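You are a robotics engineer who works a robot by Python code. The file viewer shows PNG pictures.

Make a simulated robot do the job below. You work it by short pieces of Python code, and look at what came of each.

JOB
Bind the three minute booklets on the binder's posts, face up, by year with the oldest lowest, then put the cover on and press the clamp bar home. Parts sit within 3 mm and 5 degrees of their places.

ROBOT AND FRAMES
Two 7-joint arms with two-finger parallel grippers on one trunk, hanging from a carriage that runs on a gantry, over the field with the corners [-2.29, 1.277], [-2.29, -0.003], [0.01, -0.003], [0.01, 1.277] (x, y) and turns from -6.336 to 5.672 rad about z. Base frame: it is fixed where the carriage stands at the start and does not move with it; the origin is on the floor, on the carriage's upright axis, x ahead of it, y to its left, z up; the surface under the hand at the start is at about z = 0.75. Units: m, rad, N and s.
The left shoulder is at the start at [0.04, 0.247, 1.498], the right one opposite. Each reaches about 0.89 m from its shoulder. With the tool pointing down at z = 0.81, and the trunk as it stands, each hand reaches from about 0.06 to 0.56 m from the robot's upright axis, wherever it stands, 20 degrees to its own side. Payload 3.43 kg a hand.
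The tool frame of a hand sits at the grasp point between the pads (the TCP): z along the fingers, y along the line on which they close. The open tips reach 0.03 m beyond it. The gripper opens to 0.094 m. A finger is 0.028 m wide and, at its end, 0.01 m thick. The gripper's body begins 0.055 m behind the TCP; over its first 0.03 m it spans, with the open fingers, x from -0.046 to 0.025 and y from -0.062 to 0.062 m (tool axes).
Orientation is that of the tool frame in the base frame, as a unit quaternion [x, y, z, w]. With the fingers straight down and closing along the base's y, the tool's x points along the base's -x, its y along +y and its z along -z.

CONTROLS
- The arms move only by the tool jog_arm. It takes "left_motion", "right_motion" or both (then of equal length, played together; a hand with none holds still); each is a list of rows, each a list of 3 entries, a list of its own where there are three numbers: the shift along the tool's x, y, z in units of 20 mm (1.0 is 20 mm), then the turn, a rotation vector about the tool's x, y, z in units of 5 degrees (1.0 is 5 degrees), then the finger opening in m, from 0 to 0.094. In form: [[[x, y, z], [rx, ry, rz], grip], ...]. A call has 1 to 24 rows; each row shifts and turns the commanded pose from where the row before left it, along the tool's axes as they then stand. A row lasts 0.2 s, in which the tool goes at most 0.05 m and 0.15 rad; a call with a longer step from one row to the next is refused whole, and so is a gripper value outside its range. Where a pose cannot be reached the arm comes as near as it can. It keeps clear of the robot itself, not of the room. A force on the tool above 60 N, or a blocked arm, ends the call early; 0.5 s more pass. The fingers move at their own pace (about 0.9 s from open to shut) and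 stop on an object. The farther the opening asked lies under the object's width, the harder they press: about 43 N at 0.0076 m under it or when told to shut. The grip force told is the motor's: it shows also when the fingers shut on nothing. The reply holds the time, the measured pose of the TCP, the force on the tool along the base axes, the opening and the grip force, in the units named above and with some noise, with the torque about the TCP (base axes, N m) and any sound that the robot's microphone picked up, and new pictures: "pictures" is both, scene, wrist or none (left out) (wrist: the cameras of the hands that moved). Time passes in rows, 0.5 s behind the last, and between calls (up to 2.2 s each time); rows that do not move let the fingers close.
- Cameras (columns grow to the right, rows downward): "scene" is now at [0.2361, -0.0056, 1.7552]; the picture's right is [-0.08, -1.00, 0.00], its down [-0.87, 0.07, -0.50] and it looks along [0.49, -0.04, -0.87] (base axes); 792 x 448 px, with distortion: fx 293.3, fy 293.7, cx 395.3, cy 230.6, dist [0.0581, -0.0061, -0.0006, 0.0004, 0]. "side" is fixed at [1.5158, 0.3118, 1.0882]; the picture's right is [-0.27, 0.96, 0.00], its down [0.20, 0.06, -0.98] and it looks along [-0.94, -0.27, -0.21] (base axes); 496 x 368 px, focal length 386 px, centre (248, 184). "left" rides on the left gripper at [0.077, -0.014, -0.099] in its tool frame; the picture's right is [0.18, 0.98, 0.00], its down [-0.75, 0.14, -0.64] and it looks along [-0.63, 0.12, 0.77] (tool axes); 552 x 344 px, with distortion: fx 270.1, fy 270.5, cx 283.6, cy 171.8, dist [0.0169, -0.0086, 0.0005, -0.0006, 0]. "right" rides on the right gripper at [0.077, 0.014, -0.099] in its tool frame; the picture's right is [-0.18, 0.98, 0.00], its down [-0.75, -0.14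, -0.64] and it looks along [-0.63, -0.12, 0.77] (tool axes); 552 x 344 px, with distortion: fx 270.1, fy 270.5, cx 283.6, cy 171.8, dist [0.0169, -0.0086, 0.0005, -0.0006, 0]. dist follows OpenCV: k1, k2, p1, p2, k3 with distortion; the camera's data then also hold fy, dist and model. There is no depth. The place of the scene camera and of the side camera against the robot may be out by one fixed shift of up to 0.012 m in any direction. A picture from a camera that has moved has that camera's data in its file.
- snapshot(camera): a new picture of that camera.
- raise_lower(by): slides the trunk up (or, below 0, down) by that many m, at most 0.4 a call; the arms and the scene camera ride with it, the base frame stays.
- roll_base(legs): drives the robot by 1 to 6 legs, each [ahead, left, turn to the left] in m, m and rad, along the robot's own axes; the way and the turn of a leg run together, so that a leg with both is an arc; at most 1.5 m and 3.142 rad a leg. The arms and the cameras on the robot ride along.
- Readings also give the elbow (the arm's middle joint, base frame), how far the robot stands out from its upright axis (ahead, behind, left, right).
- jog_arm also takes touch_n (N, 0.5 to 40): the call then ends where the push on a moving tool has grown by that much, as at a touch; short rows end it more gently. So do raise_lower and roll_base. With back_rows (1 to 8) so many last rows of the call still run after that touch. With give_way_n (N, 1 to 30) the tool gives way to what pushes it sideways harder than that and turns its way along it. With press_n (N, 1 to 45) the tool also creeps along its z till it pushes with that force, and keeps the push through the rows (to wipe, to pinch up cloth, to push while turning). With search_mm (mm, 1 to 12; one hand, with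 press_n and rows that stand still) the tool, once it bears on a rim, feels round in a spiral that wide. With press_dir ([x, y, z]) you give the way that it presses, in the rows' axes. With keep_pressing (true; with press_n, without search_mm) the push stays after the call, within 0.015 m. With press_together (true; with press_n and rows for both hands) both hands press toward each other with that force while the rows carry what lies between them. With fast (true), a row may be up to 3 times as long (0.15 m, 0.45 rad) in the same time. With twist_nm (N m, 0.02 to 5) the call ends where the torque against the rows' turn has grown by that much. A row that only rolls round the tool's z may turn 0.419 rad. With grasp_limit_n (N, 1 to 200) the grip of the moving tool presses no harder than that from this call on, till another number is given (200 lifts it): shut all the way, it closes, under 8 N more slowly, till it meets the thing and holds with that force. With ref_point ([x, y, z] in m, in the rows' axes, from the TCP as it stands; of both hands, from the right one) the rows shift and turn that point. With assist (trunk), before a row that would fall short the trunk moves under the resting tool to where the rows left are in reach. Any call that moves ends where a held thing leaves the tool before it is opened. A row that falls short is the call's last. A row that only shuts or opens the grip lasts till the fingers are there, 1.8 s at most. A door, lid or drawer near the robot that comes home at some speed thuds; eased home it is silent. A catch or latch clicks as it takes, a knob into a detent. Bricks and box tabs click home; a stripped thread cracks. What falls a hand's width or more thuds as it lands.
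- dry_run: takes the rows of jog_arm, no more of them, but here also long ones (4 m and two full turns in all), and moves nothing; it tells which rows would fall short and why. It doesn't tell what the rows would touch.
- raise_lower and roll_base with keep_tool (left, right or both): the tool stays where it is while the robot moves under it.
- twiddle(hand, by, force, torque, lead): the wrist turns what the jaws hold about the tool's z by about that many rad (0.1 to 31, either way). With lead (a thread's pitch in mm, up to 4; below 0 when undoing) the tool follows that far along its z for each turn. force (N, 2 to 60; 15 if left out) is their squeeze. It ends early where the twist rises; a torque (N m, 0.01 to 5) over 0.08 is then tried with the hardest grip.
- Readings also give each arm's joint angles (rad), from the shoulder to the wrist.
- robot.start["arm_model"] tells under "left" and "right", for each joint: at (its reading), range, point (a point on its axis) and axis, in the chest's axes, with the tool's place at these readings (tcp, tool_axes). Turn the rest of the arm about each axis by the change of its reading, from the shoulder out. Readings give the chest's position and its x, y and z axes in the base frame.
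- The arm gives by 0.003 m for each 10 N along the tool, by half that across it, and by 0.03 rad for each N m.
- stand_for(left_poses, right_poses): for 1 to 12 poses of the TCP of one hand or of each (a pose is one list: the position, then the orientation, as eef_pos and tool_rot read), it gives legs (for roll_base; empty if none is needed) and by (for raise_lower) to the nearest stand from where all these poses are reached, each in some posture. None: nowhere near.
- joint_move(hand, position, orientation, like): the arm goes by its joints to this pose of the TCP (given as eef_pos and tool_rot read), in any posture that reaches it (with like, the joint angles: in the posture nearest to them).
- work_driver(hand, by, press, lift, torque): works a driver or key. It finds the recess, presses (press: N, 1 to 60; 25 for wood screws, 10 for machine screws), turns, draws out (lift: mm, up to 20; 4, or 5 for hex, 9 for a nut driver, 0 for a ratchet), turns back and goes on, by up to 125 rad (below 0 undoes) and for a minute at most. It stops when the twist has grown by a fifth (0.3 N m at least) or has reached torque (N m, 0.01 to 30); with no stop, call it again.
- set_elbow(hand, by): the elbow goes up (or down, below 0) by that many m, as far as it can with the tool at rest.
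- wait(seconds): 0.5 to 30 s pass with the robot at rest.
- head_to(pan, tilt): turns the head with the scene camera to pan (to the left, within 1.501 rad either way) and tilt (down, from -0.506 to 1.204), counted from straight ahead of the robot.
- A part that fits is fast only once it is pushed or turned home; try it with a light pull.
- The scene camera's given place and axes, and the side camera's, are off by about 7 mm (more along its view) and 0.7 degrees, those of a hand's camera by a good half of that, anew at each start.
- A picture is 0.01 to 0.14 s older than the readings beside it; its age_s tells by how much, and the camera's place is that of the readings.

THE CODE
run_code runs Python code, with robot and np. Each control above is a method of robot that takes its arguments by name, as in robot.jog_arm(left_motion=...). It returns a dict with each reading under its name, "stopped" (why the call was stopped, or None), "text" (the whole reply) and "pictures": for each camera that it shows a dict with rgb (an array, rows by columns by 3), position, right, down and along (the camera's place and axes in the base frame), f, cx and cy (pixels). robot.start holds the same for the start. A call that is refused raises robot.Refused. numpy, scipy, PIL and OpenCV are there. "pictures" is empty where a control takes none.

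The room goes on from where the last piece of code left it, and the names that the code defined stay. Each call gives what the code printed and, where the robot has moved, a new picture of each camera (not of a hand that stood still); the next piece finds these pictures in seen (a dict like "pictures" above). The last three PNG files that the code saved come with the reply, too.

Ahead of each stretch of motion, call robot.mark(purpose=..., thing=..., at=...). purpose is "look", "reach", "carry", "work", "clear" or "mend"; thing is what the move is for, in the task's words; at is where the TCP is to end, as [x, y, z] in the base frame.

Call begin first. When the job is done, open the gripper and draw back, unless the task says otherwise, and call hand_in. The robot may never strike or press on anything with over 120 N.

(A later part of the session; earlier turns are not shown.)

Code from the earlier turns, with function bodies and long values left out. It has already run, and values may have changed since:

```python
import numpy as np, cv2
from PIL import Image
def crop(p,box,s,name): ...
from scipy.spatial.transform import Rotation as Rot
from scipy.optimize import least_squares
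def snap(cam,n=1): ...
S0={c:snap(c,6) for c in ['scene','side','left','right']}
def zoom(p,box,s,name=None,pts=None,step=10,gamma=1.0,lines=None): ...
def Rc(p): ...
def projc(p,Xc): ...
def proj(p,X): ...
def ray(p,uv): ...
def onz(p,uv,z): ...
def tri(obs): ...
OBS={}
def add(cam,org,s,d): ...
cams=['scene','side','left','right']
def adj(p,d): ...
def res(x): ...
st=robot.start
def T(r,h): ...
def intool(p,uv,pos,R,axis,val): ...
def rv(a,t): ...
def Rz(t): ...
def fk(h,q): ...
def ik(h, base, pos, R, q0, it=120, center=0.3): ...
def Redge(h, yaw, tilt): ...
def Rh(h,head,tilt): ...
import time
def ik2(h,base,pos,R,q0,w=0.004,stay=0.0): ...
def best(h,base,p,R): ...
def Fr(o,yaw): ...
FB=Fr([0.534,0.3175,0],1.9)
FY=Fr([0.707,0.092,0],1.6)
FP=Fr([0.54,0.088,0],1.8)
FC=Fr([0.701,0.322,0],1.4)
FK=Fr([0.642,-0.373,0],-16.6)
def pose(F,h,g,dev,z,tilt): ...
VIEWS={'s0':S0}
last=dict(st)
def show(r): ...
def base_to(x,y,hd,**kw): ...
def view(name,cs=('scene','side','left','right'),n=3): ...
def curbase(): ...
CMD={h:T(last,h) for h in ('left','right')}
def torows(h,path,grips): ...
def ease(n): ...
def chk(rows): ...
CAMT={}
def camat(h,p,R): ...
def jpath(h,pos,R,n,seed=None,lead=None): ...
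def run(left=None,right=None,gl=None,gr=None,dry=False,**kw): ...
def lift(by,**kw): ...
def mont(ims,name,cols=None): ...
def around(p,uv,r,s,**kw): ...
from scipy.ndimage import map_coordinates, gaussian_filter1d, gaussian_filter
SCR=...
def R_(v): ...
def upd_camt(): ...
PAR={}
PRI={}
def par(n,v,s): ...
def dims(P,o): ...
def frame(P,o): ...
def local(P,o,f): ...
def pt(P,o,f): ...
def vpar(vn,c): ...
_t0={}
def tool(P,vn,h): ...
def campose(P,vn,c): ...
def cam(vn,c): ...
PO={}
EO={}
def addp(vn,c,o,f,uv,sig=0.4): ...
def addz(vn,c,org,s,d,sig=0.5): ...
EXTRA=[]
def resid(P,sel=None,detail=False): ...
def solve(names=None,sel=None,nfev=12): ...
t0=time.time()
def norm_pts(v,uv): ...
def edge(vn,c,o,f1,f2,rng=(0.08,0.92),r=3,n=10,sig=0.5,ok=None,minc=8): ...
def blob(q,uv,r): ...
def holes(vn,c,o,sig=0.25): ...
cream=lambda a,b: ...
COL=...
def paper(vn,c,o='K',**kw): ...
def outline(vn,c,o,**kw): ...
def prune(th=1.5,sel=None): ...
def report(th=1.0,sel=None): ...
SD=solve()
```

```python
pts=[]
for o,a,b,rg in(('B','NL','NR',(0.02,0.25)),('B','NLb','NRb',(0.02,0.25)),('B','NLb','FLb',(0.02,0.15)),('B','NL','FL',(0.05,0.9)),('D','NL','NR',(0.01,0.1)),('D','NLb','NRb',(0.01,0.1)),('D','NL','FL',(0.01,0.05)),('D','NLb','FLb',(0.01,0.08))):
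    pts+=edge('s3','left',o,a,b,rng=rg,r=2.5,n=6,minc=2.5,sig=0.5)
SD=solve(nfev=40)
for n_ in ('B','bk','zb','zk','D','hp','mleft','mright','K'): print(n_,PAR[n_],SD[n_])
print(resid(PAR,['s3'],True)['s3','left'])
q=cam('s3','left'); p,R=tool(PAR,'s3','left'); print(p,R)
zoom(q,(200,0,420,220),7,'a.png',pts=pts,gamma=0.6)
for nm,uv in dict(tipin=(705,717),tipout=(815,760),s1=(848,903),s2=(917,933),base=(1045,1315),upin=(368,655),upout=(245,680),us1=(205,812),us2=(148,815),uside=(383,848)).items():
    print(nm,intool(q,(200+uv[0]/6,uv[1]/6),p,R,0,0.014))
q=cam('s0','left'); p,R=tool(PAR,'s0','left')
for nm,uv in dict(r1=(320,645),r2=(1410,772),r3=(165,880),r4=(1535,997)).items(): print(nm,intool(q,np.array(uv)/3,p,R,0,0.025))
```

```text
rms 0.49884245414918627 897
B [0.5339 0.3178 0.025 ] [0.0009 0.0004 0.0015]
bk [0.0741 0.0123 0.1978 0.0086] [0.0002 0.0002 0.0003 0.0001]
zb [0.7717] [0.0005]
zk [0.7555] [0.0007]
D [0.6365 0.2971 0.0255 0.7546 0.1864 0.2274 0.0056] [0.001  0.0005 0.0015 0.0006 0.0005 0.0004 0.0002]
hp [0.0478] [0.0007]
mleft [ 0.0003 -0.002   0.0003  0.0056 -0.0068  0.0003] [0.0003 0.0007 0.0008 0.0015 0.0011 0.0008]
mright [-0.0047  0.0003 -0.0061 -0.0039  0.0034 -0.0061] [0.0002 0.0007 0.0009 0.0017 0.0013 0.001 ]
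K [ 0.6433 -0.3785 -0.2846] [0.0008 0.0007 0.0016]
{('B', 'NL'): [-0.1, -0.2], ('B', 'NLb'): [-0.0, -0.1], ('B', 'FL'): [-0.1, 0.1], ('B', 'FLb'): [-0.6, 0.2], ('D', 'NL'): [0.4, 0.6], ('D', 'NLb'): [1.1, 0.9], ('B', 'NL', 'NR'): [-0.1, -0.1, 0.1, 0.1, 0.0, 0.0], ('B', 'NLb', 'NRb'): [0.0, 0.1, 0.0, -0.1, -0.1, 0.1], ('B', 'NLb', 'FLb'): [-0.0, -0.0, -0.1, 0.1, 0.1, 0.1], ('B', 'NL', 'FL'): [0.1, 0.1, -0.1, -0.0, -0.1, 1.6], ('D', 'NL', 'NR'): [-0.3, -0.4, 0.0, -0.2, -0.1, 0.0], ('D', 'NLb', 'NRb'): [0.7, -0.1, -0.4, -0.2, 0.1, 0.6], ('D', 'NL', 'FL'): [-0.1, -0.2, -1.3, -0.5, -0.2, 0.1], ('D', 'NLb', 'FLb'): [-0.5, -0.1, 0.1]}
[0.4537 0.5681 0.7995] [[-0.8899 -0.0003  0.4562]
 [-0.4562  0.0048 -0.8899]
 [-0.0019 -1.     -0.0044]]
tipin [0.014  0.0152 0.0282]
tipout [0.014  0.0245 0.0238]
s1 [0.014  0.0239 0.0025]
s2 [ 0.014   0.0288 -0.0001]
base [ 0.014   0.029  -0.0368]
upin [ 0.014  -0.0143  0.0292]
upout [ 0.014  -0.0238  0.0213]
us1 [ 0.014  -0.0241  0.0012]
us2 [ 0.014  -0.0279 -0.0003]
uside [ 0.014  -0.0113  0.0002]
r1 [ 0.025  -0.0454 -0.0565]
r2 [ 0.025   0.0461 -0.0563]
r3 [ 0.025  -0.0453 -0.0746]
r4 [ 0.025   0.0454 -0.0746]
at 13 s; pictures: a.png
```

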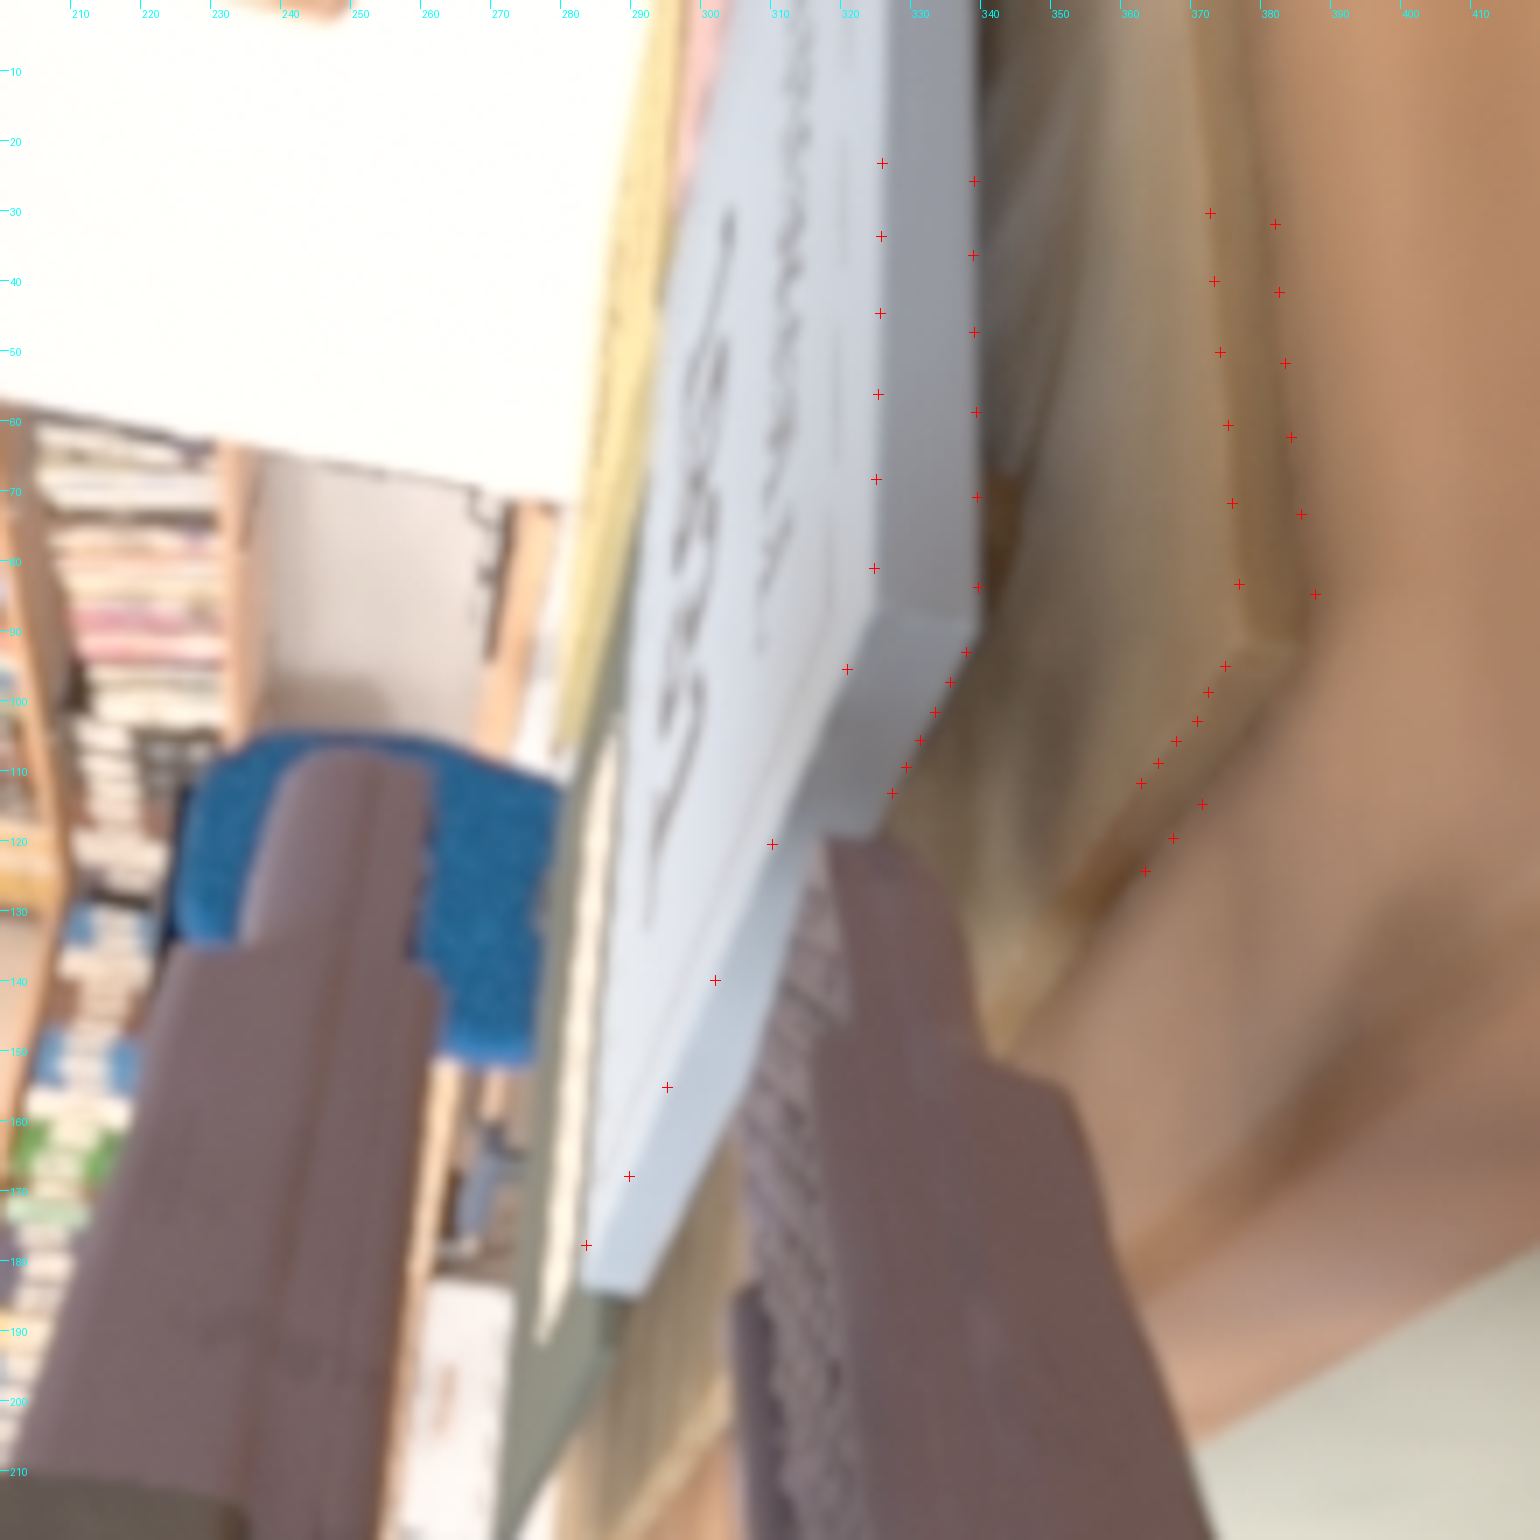

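```python
q=cam('s3','left')
for uv in((1015,1040),(1560,545),(1560,625),(1040,1235),(1560,930)): print(uv,onz(q,(200+uv[0]/6,uv[1]/6),0.75),onz(q,(200+uv[0]/6,uv[1]/6),0.72))
q=cam('s3','scene')
for uv in((108,233),(104,400),(104.5,440)): print(onz(q,uv,0.75))
q=cam('s0','side')
for uv in((4,238.5),(120.8,193.5),(439,219),(493,303)): print(onz(q,uv,0.75))
def hand_pts(p,R,w):
    d={'body':[(x,y,z) for x in(-0.025,0.025) for y in(-0.047,0.047) for z in(-0.055,-0.115)],
       'thick':[(x,y,z) for x in(-0.016,0.016) for y in(-w/2-0.015,w/2+0.015) for z in(0,-0.07)],
       'tip':[(x,y,0.03) for x in(-0.014,0.014) for y in(-w/2-0.010,w/2+0.010)]}
    return {k:p+np.array(v)@R.T for k,v in d.items()}
def low(p,R,w): return {k:np.round(v[np.argmin(v[:,2])],4).tolist() for k,v in hand_pts(p,R,w).items()}
def FF(o): t,R=frame(PAR,o); return t*[1,1,0],R
for dev in(25,20,18):
    pg,Rg=pose(FF('B'),'left',(-0.105*np.tan(np.radians(dev)),0.1995),dev,0.7843,2)
    print(dev,pg,hand_pts(pg,Rg,0.028)['body'][:,1].min(),low(pg,Rg,0.028),best('left',curbase(),pg,Rg)[:3])
    pk,Rk=pose(FF('K'),'left',(-0.105*np.tan(np.radians(dev)),0.1995),dev,0.792,6)
    for hd in(-20,-25,-30): print('   ',hd,best('left',(0.005,0,1.188,np.radians(hd)),pk,Rk)[:3])
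```

```text
(1015, 1040) [0.4682 0.5564 0.75  ] [0.529  0.5268 0.72  ]
(1560, 545) [0.4011 0.5544 0.75  ] [0.4303 0.5239 0.72  ]
(1560, 625) [0.4022 0.559  0.75  ] [0.4319 0.5306 0.72  ]
(1040, 1235) [0.4654 0.5758 0.75  ] [0.5248 0.5554 0.72  ]
(1560, 930) [0.4061 0.5757 0.75  ] [0.4377 0.5552 0.72  ]
[0.8679 0.557  0.75  ]
[0.4593 0.5553 0.75  ]
[0.3881 0.5513 0.75  ]
[ 0.8442 -0.4816  0.75  ]
[ 0.3767 -0.4734  0.75  ]
[0.3675 0.5546 0.75  ]
[0.8473 0.5527 0.75  ]
25 [0.48   0.516  0.7843] 0.5526263991793325 {'body': [0.4772, 0.5778, 0.7392], 'thick': [0.4939, 0.524, 0.7553], 'tip': [0.5055, 0.4961, 0.7593]} (array([-0.5411,  0.9292,  0.2926,  1.2021, -0.9045,  1.1505,  1.7075]), np.float64(9.528979180005754e-06), np.float64(0.5615780962655219))
    -20 (array([ 0.6965,  0.2547, -0.5963,  0.7589, -0.7574,  0.4749,  1.781 ]), np.float64(1.0959170590591685e-06), np.float64(0.6561660121459026))
    -25 (array([ 0.5721,  0.3338, -0.4404,  0.9104, -0.7804,  0.3998,  1.7784]), np.float64(1.0502282950279916e-06), np.float64(0.6856754332214173))
    -30 (array([ 0.4513,  0.3966, -0.3017,  1.0368, -0.7893,  0.3549,  1.79  ]), np.float64(1.2160110440553965e-06), np.float64(0.6767866883136275))
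20 [0.4907 0.5163 0.7843] 0.5567758505482356 {'body': [0.4933, 0.5781, 0.7392], 'thick': [0.5053, 0.5231, 0.7553], 'tip': [0.5144, 0.4943, 0.7593]} (array([-0.4235,  1.0426,  0.0731,  1.1088, -0.8608,  1.276 ,  1.7082]), np.float64(4.7429606171986054e-06), np.float64(0.605273021426701))
    -20 (array([ 0.8711,  0.2434, -0.9148,  0.5489, -0.6628,  0.7426,  1.914 ]), np.float64(1.1247413636775679e-05), np.float64(0.5139805921321466))
    -25 (array([ 0.7363,  0.3455, -0.6492,  0.7074, -0.7917,  0.5936,  1.7999]), np.float64(1.26600297042826e-06), np.float64(0.6725397741432645))
    -30 (array([ 0.5989,  0.4376, -0.4846,  0.8699, -0.8067,  0.518 ,  1.807 ]), np.float64(1.3072373095299983e-06), np.float64(0.6594104287196206))
18 [0.4948 0.5164 0.7843] 0.5583459488493266 {'body': [0.4996, 0.5781, 0.7392], 'thick': [0.5096, 0.5227, 0.7553], 'tip': [0.5177, 0.4935, 0.7593]} (array([-0.3579,  1.0824, -0.0352,  1.0711, -0.8378,  1.3279,  1.7122]), np.float64(4.440974177683616e-06), np.float64(0.628292893333399))
    -20 (array([ 0.9288,  0.2296, -1.0894,  0.4846, -0.5399,  0.8654,  2.0489]), np.float64(2.780712077917814e-05), np.float64(0.44968579965344924))
    -25 (array([ 0.8093,  0.3401, -0.7733,  0.6181, -0.767 ,  0.6987,  1.8335]), np.float64(3.5333850362201102e-06), np.float64(0.583222387444861))
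    -30 (array([ 0.6659,  0.442 , -0.569 ,  0.7889, -0.8154,  0.5929,  1.8073]), np.float64(2.402541651285798e-06), np.float64(0.6507215061683506))
at 13 s; pictures: none, as the robot has not moved
```

```python
def lin(a,b,n,e=True):
    d=Rot.from_matrix(b[1]@a[1].T).as_rotvec()
    return [(a[0]+s*(b[0]-a[0]),R_(s*d)@a[1]) for s in (ease(n) if e else np.arange(1,n+1)/n)]
CMD['left']=tool(PAR,'s3','left')
gB=(-0.039,0.2025)
pg,Rg=pose(FF('B'),'left',gB,20,0.7842,1.5)
dirh=Rg[:,2]*[1,1,0]
robot.mark(purpose='reach',thing='the 1931 minute booklet',at=pg.tolist())
run(left=lin(CMD['left'],(pg-0.038*dirh,Rg),4))
V=view('s4',('left','side'),5)
def bedges(vn,o='B',board=True):
    pts=[]
    L=[(o,'NL','NR',(0.02,0.2)),(o,'NLb','NRb',(0.02,0.2))]
    if board: L+=[('D','NL','NR',(0.01,0.08)),('D','NL','FL',(0.01,0.05))]
    for o,a,b,rg in L: pts+=edge(vn,'left',o,a,b,rng=rg,r=3,n=6,minc=2.5,sig=0.5)
    return pts
pts=bedges('s4'); solve(['v:s4:left'],['s4']); p,R=tool(PAR,'s4','left'); print(p,R[:,2],PAR['v:s4:left'],low(p,R,0.0276))
q=cam('s4','left'); zoom(q,(200,0,420,220),6,'a.png',pts=pts+[proj(q,pt(PAR,'B',f)) for f in('NL','NLb','FL','FLb')],gamma=0.6)
```

```text
t 13.8 stopped: None
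  left [0.4758 0.5526 0.7838] head -68.6 tilt 0.9 roll 0.1 F [0.9, -0.4, -0.3] M [0.0, 0.03, -0.01] w 0.0276 0.0 elb [0.2  0.64 1.03] q [-0.3   1.11 -0.13  0.92 -1.03  1.47  1.49]
  right [ 0.6185 -0.2709  0.9517] head 21.8 tilt 42.4 roll -0.1 F [-0.4, 0.7, -0.3] M [-0.01, -0.02, 0.01] w 0.0602 0.1 elb [ 0.22 -0.17  0.98] q [ 0.84 -0.17  0.55  1.17 -1.16 -1.33  1.66]
  chest [-0.0039, 0.1282, 1.1867] [-0.003, 0.1284, -0.338] {"left joints allow a turn about the tool's z of": [6.109, -1.92]}
  err left [-0.0002 -0.002  -0.0004] [-0.0099 -0.0025  0.0002]
rms 0.4009237629048757 30
[0.4754 0.553  0.7837] [ 0.3659 -0.9305 -0.0151] [-0.0002 -0.      0.0002 -0.0003  0.0001  0.    ] {'body': [0.4782, 0.6139, 0.7375], 'thick': [0.4901, 0.5592, 0.7549], 'tip': [0.4992, 0.5305, 0.7594]}
at 14 s; pictures: scene, left, side, a.png
```

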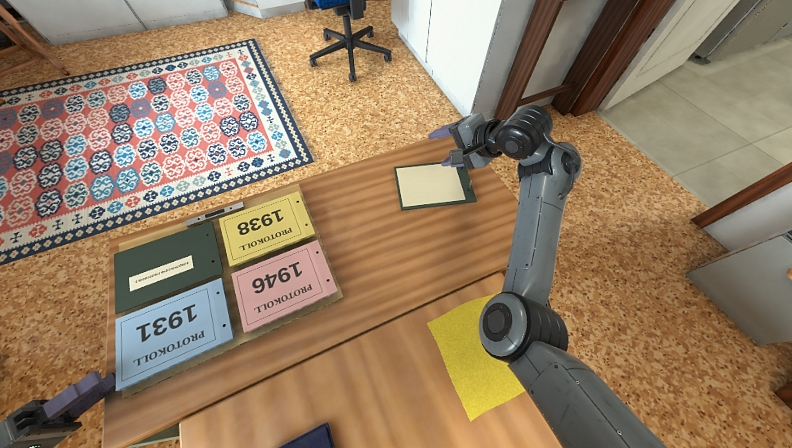

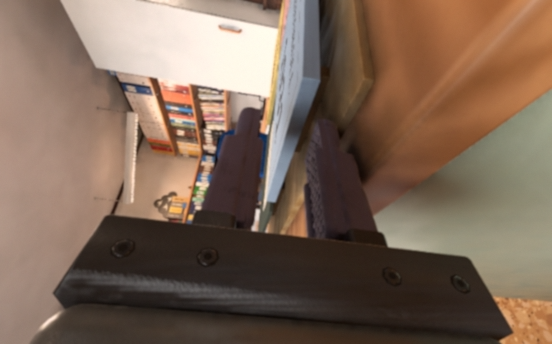

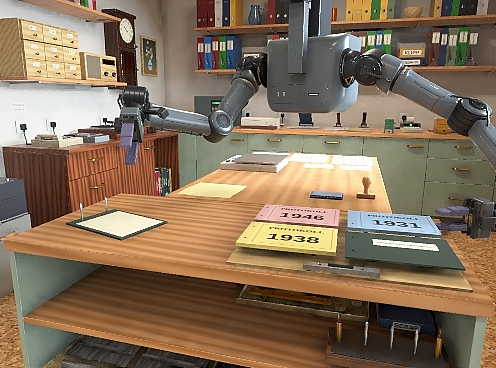

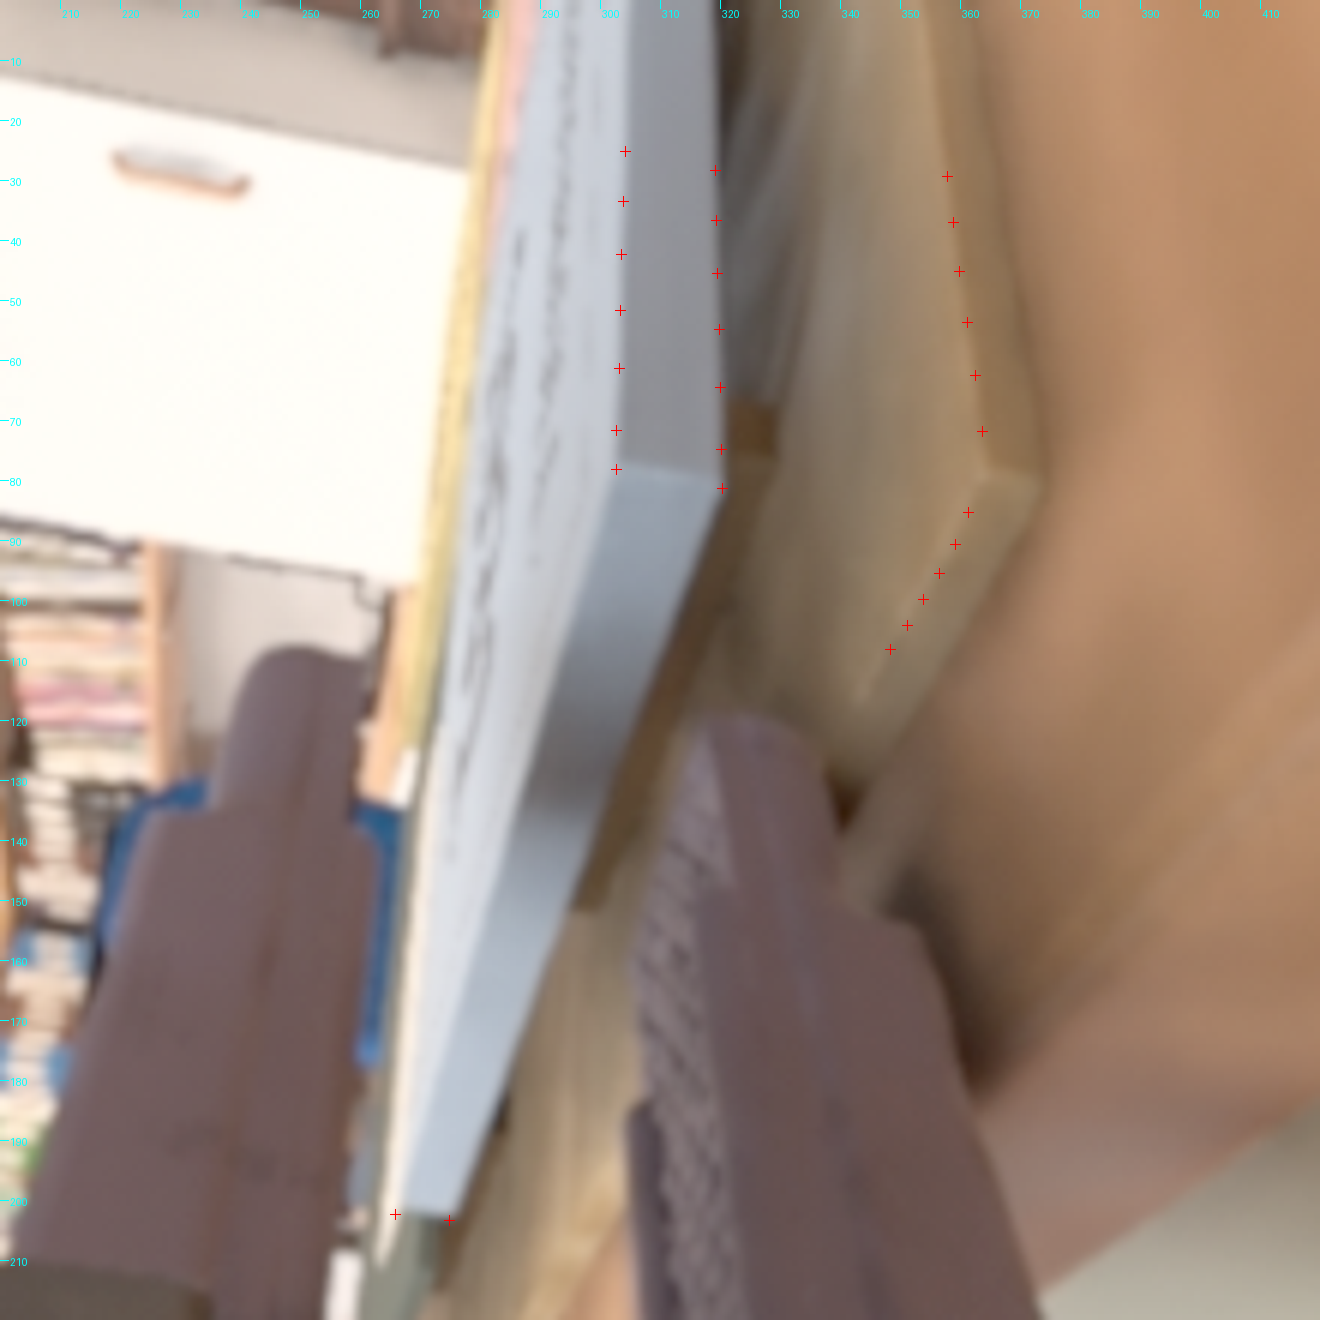

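```python
CMD['left']=(p,R)
tgt=(pg+[0,0,0.0003],R)
r=run(left=lin(CMD['left'],tgt,5),touch_n=6)
if r['stopped'] is None:
    V=view('s5',('left','scene'),3)
    r=run(left=[CMD['left']],gl=0.0)
    V=view('s6',('left','scene','side'),4)
    zoom(V['side'],(330,170,496,270),8,'a.png')
```

```text
t 16.0 stopped: stopped in row 5 (left hand): the force on the tool changed by as much as was asked; the commanded pose now lies on the row's line, as far along as the tool got
  left [0.4877 0.5259 0.7825] head -68.5 tilt 1.3 roll 0.1 F [-1.3, 0.6, -0.9] M [0.04, -0.01, -0.01] w 0.0277 0.3 elb [0.2  0.63 1.02] q [-0.3   1.05  0.    0.98 -1.12  1.32  1.47]
  right [ 0.6183 -0.2707  0.9513] head 21.8 tilt 42.4 roll -0.1 F [0.4, -0.9, -0.2] M [0.0, 0.01, 0.04] w 0.0602 0.1 elb [ 0.22 -0.17  0.98] q [ 0.84 -0.17  0.55  1.17 -1.16 -1.33  1.66]
  chest [-0.0039, 0.1285, 1.1867] [-0.003, 0.1284, -0.338] {"left joints allow a turn about the tool's z of": [6.283, -1.745], 'stopped in row 5 (left hand)': "the force on the tool changed by as much as was asked; the commanded pose now lies on the row's line, as far along as the tool got"}
  err left [-0.0022  0.0066 -0.002 ] [0.0062 0.0028 0.001 ]
at 16 s; pictures: scene, left, side
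```

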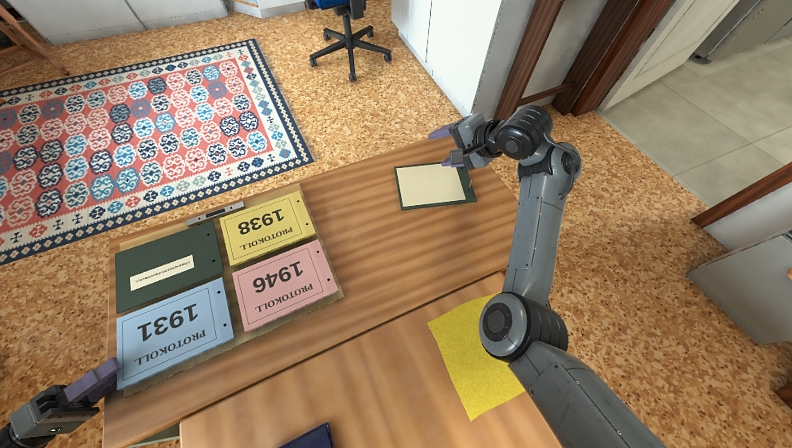

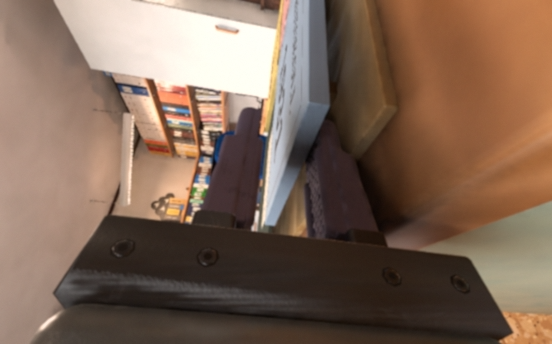

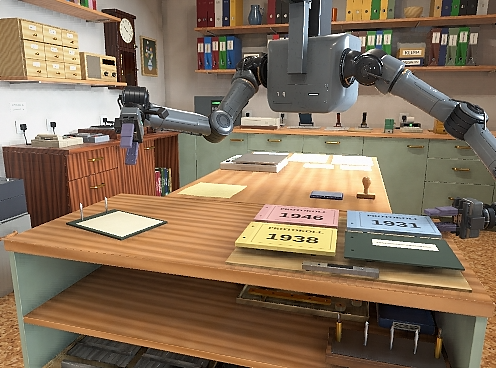

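```python
V=view('s5',('left','scene','side'),6)
def dif(a,b,box,s):
    d=np.clip(128+2*(a['rgbf']-b['rgbf']),0,255).astype(np.uint8); return zoom({'rgb':d},box,s,step=20)
dif(V['scene'],VIEWS['s3']['scene'],(90,170,370,410),4).save('a.png')
dif(V['side'],VIEWS['s4']['side'],(210,180,496,310),5).save('b.png')
q=cam('s5','left'); p,R=tool(PAR,'s5','left'); print(p,R[:,2],low(p,R,0.0277),hand_pts(p,R,0.0277)['thick'],pt(PAR,'D','NL'))
zoom(q,(220,0,440,230),6,'c.png',pts=[proj(q,pt(PAR,o,f)) for o in 'BD' for f in('NL','NLb','FL','FLb')],gamma=0.6)
```

```text
[0.4876 0.5259 0.7827] [ 0.3668 -0.93   -0.0218] {'body': [0.4902, 0.5872, 0.7369], 'thick': [0.5022, 0.5324, 0.7539], 'tip': [0.5114, 0.5036, 0.7582]} [[0.5028 0.5312 0.8115]
 [0.4771 0.5964 0.8131]
 [0.5022 0.5324 0.7539]
 [0.4765 0.5975 0.7554]
 [0.473  0.5195 0.8116]
 [0.4473 0.5846 0.8131]
 [0.4724 0.5206 0.7539]
 [0.4467 0.5857 0.7555]] [0.4443 0.5196 0.7546]
at 16 s; pictures: a.png, b.png, c.png
```

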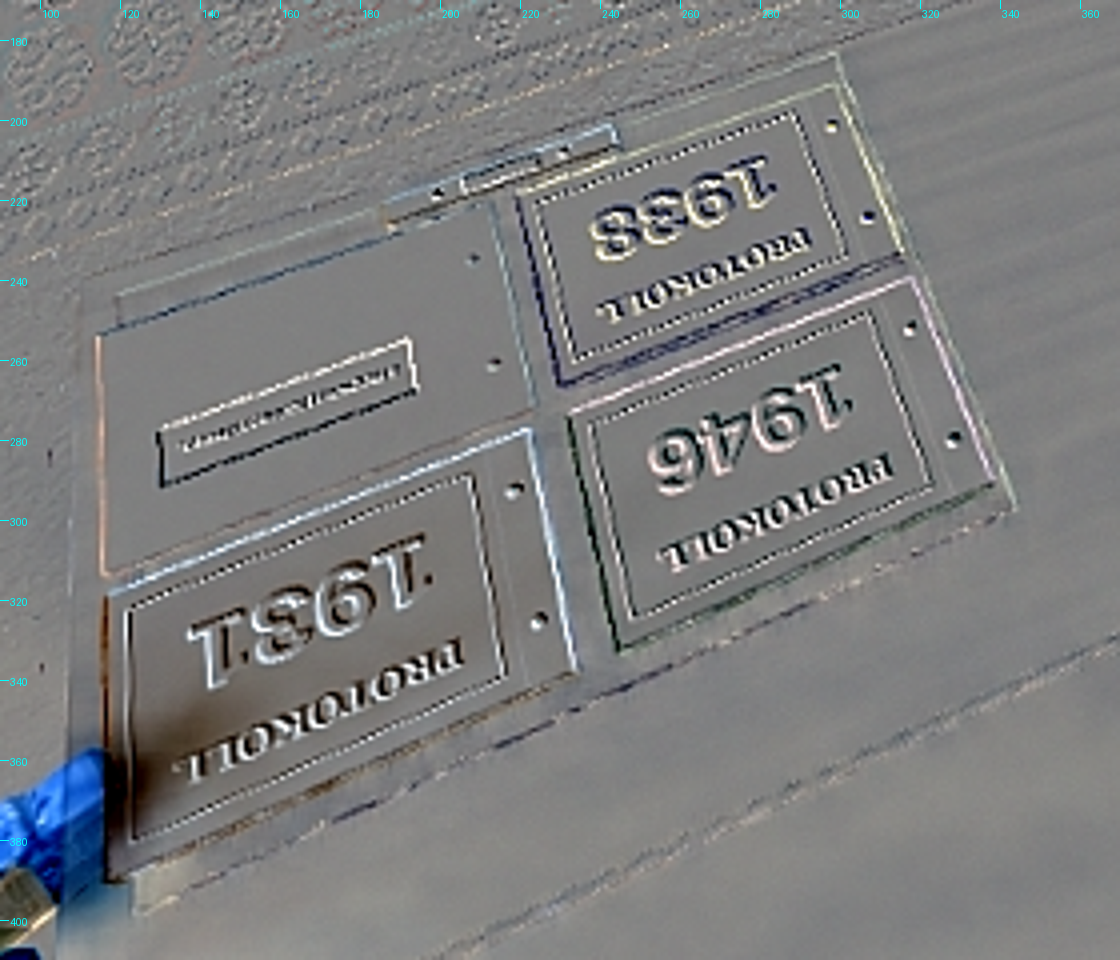

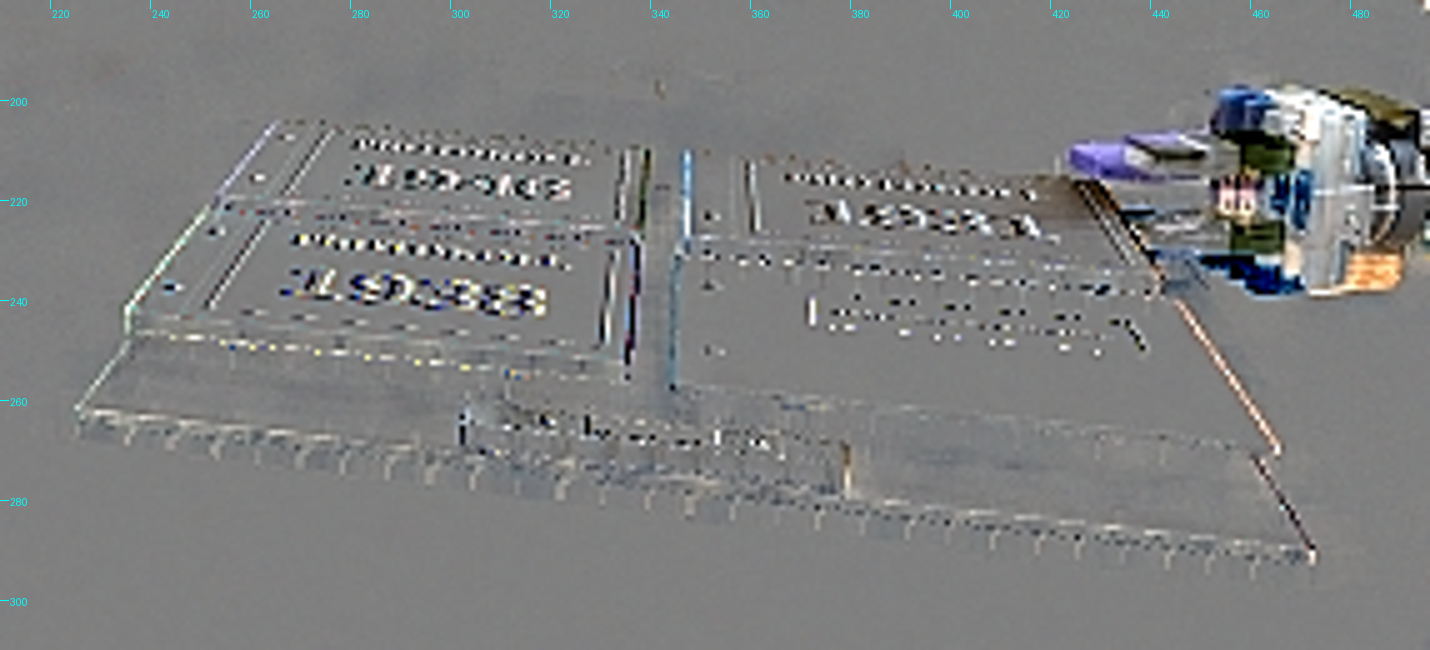

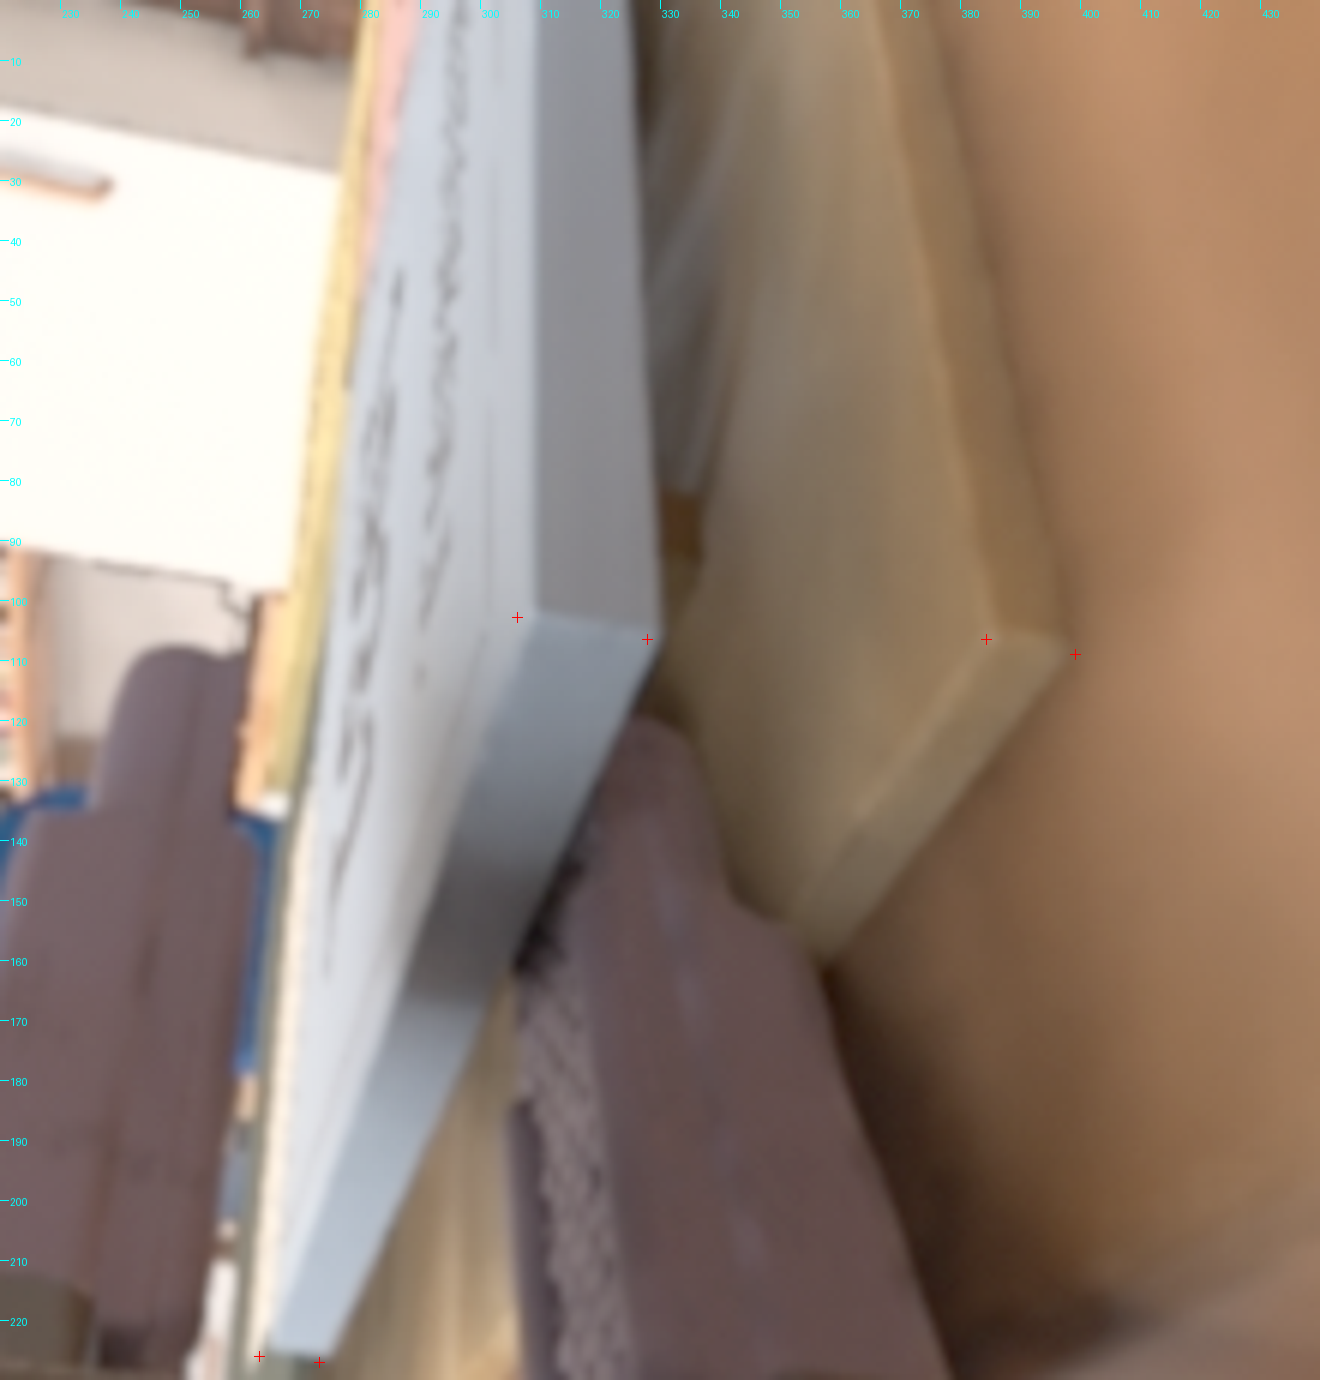

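```python
c=CMD['left']
r=run(left=[c]+lin(c,(c[0]+0.008*dirh,c[1]),2),gl=0.0246,touch_n=5)
if r['stopped'] is None:
    V=view('s6',('left','scene'),4)
    r=run(left=[CMD['left']],gl=0.0)
    V=view('s7',('left','scene','side'),4)
    zoom(V['side'],(330,170,496,270),8,'a.png')
```

```text
t 17.1 stopped: None
  left [0.4922 0.5178 0.7839] head -68.5 tilt 1.3 roll 0.1 F [-0.9, 1.6, -0.2] M [0.02, -0.01, 0.01] w 0.0248 0.1 elb [0.19 0.63 1.01] q [-0.3   1.03  0.03  0.99 -1.14  1.28  1.47]
  right [ 0.6184 -0.2707  0.9513] head 21.8 tilt 42.4 roll -0.1 F [0.6, 0.5, 0.5] M [-0.01, -0.02, -0.04] w 0.0602 0.1 elb [ 0.22 -0.17  0.98] q [ 0.84 -0.17  0.55  1.17 -1.16 -1.33  1.66]
  chest [-0.0039, 0.1284, 1.1867] [-0.003, 0.1284, -0.338] {"left joints allow a turn about the tool's z of": [6.283, -1.745]}
  err left [ 0.0016 -0.0007  0.0014] [0. 0. 0.]
t 17.9 stopped: None
  left [0.4907 0.5185 0.7816] head -68.4 tilt 1.4 roll 0.1 F [0.4, 0.6, 0.4] M [0.08, 0.04, -0.06] w 0.0089 42.7 elb [0.2  0.63 1.01] q [-0.3   1.03  0.03  0.99 -1.13  1.27  1.47]
  right [ 0.6183 -0.2709  0.9514] head 21.8 tilt 42.4 roll -0.1 F [-0.7, -0.3, 0.6] M [0.01, 0.04, -0.01] w 0.0602 0.0 elb [ 0.22 -0.17  0.98] q [ 0.84 -0.17  0.55  1.17 -1.16 -1.33  1.66]
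  chest [-0.0039, 0.1283, 1.1867] [-0.003, 0.1284, -0.338] {'left_mean force': [-0.42, 0.24, 0.81], 'right_mean force': [0.07, 0.05, -0.04], "left joints allow a turn about the tool's z of": [6.283, -1.745]}
  err left [ 0.0001  0.     -0.0009] [0.0025 0.0019 0.0014]
at 18 s; pictures: scene, left, side, a.png
```

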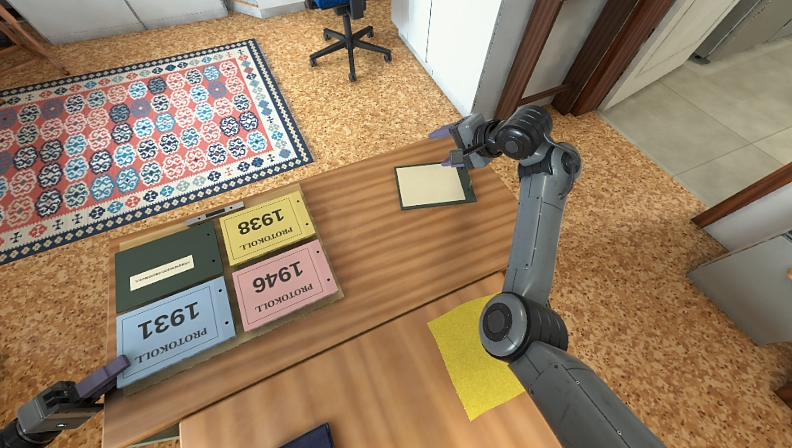

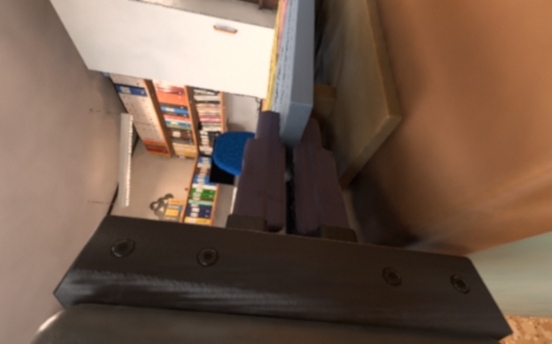

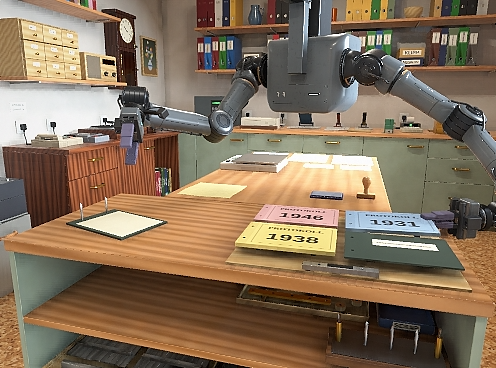

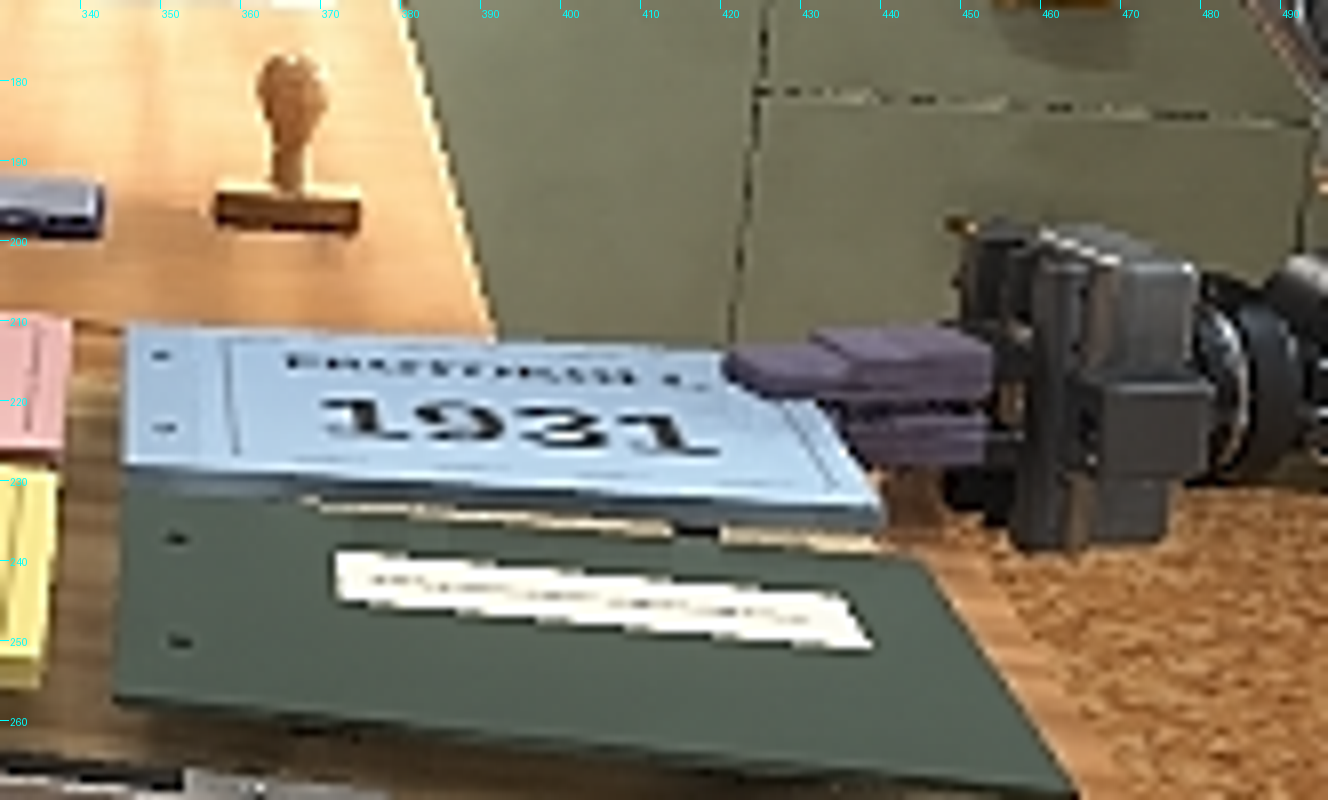

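```python
pk,Rk=pose(FF('K'),'left',gB,20,0.80,2)
robot.mark(purpose='carry',thing='the 1931 minute booklet',at=pk.tolist())
c=CMD['left']
r=run(left=lin(c,(c[0]+[0,0,0.068],Rh('left',-68.5,0)),5))
V=view('s8',('left','scene','side'),4)
if r['stopped'] is None and r['left_width']>0.007:
    c0=np.array(last['chest position']); b0=curbase()
    r=base_to(0.006,0.002,np.degrees(last['robot x, y, heading'][2]))
    V=view('s9',n=8)
    for h in CMD: CMD[h]=tool(PAR,'s9',h)
    q=cam('s9','right'); zoom(q,(60,0,280,150),7,'a.png',pts=[proj(q,pt(PAR,'K',f)) for f in('tN','tF','hN','hF','pNR','pFR','NR','FR')])
    zoom(V['left'],(220,0,400,200),6,'b.png',gamma=0.6)
```

```text
t 19.4 stopped: None
  left [0.4902 0.5188 0.8506] head -68.9 tilt 0.1 roll -0.1 F [-0.1, -1.2, -1.8] M [0.21, 0.09, 0.02] w 0.0089 42.8 elb [0.15 0.64 1.02] q [-0.53  0.98  0.44  1.24 -1.17  1.15  1.63]
  right [ 0.6181 -0.2708  0.9512] head 21.8 tilt 42.4 roll -0.1 F [0.6, -0.3, 0.2] M [-0.02, 0.01, -0.01] w 0.0602 0.1 elb [ 0.22 -0.17  0.98] q [ 0.84 -0.17  0.55  1.17 -1.16 -1.33  1.66]
  chest [-0.0042, 0.1283, 1.1869] [-0.003, 0.1284, -0.338] {"left joints allow a turn about the tool's z of": [6.283, -1.571]}
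  err left [-0.0004  0.0003  0.0001] [ 0.003  -0.0009 -0.0068]
t 21.2 stopped: None
  left [0.501  0.3953 0.8504] head -68.9 tilt 0.1 roll -0.1 F [-0.7, -0.3, -1.4] M [0.25, 0.08, -0.01] w 0.0089 43.6 elb [0.16 0.52 1.02] q [-0.53  0.98  0.44  1.24 -1.17  1.15  1.63]
  right [ 0.6291 -0.3937  0.9515] head 21.8 tilt 42.3 roll -0.1 F [0.0, -0.2, -0.1] M [-0.02, -0.01, -0.04] w 0.0602 0.0 elb [ 0.23 -0.29  0.99] q [ 0.84 -0.17  0.55  1.17 -1.16 -1.33  1.66]
  chest [0.0087, 0.0051, 1.1869] [0.0111, 0.0033, -0.339] {}
at 21 s; pictures: scene, right, left, side, a.png, b.png
```

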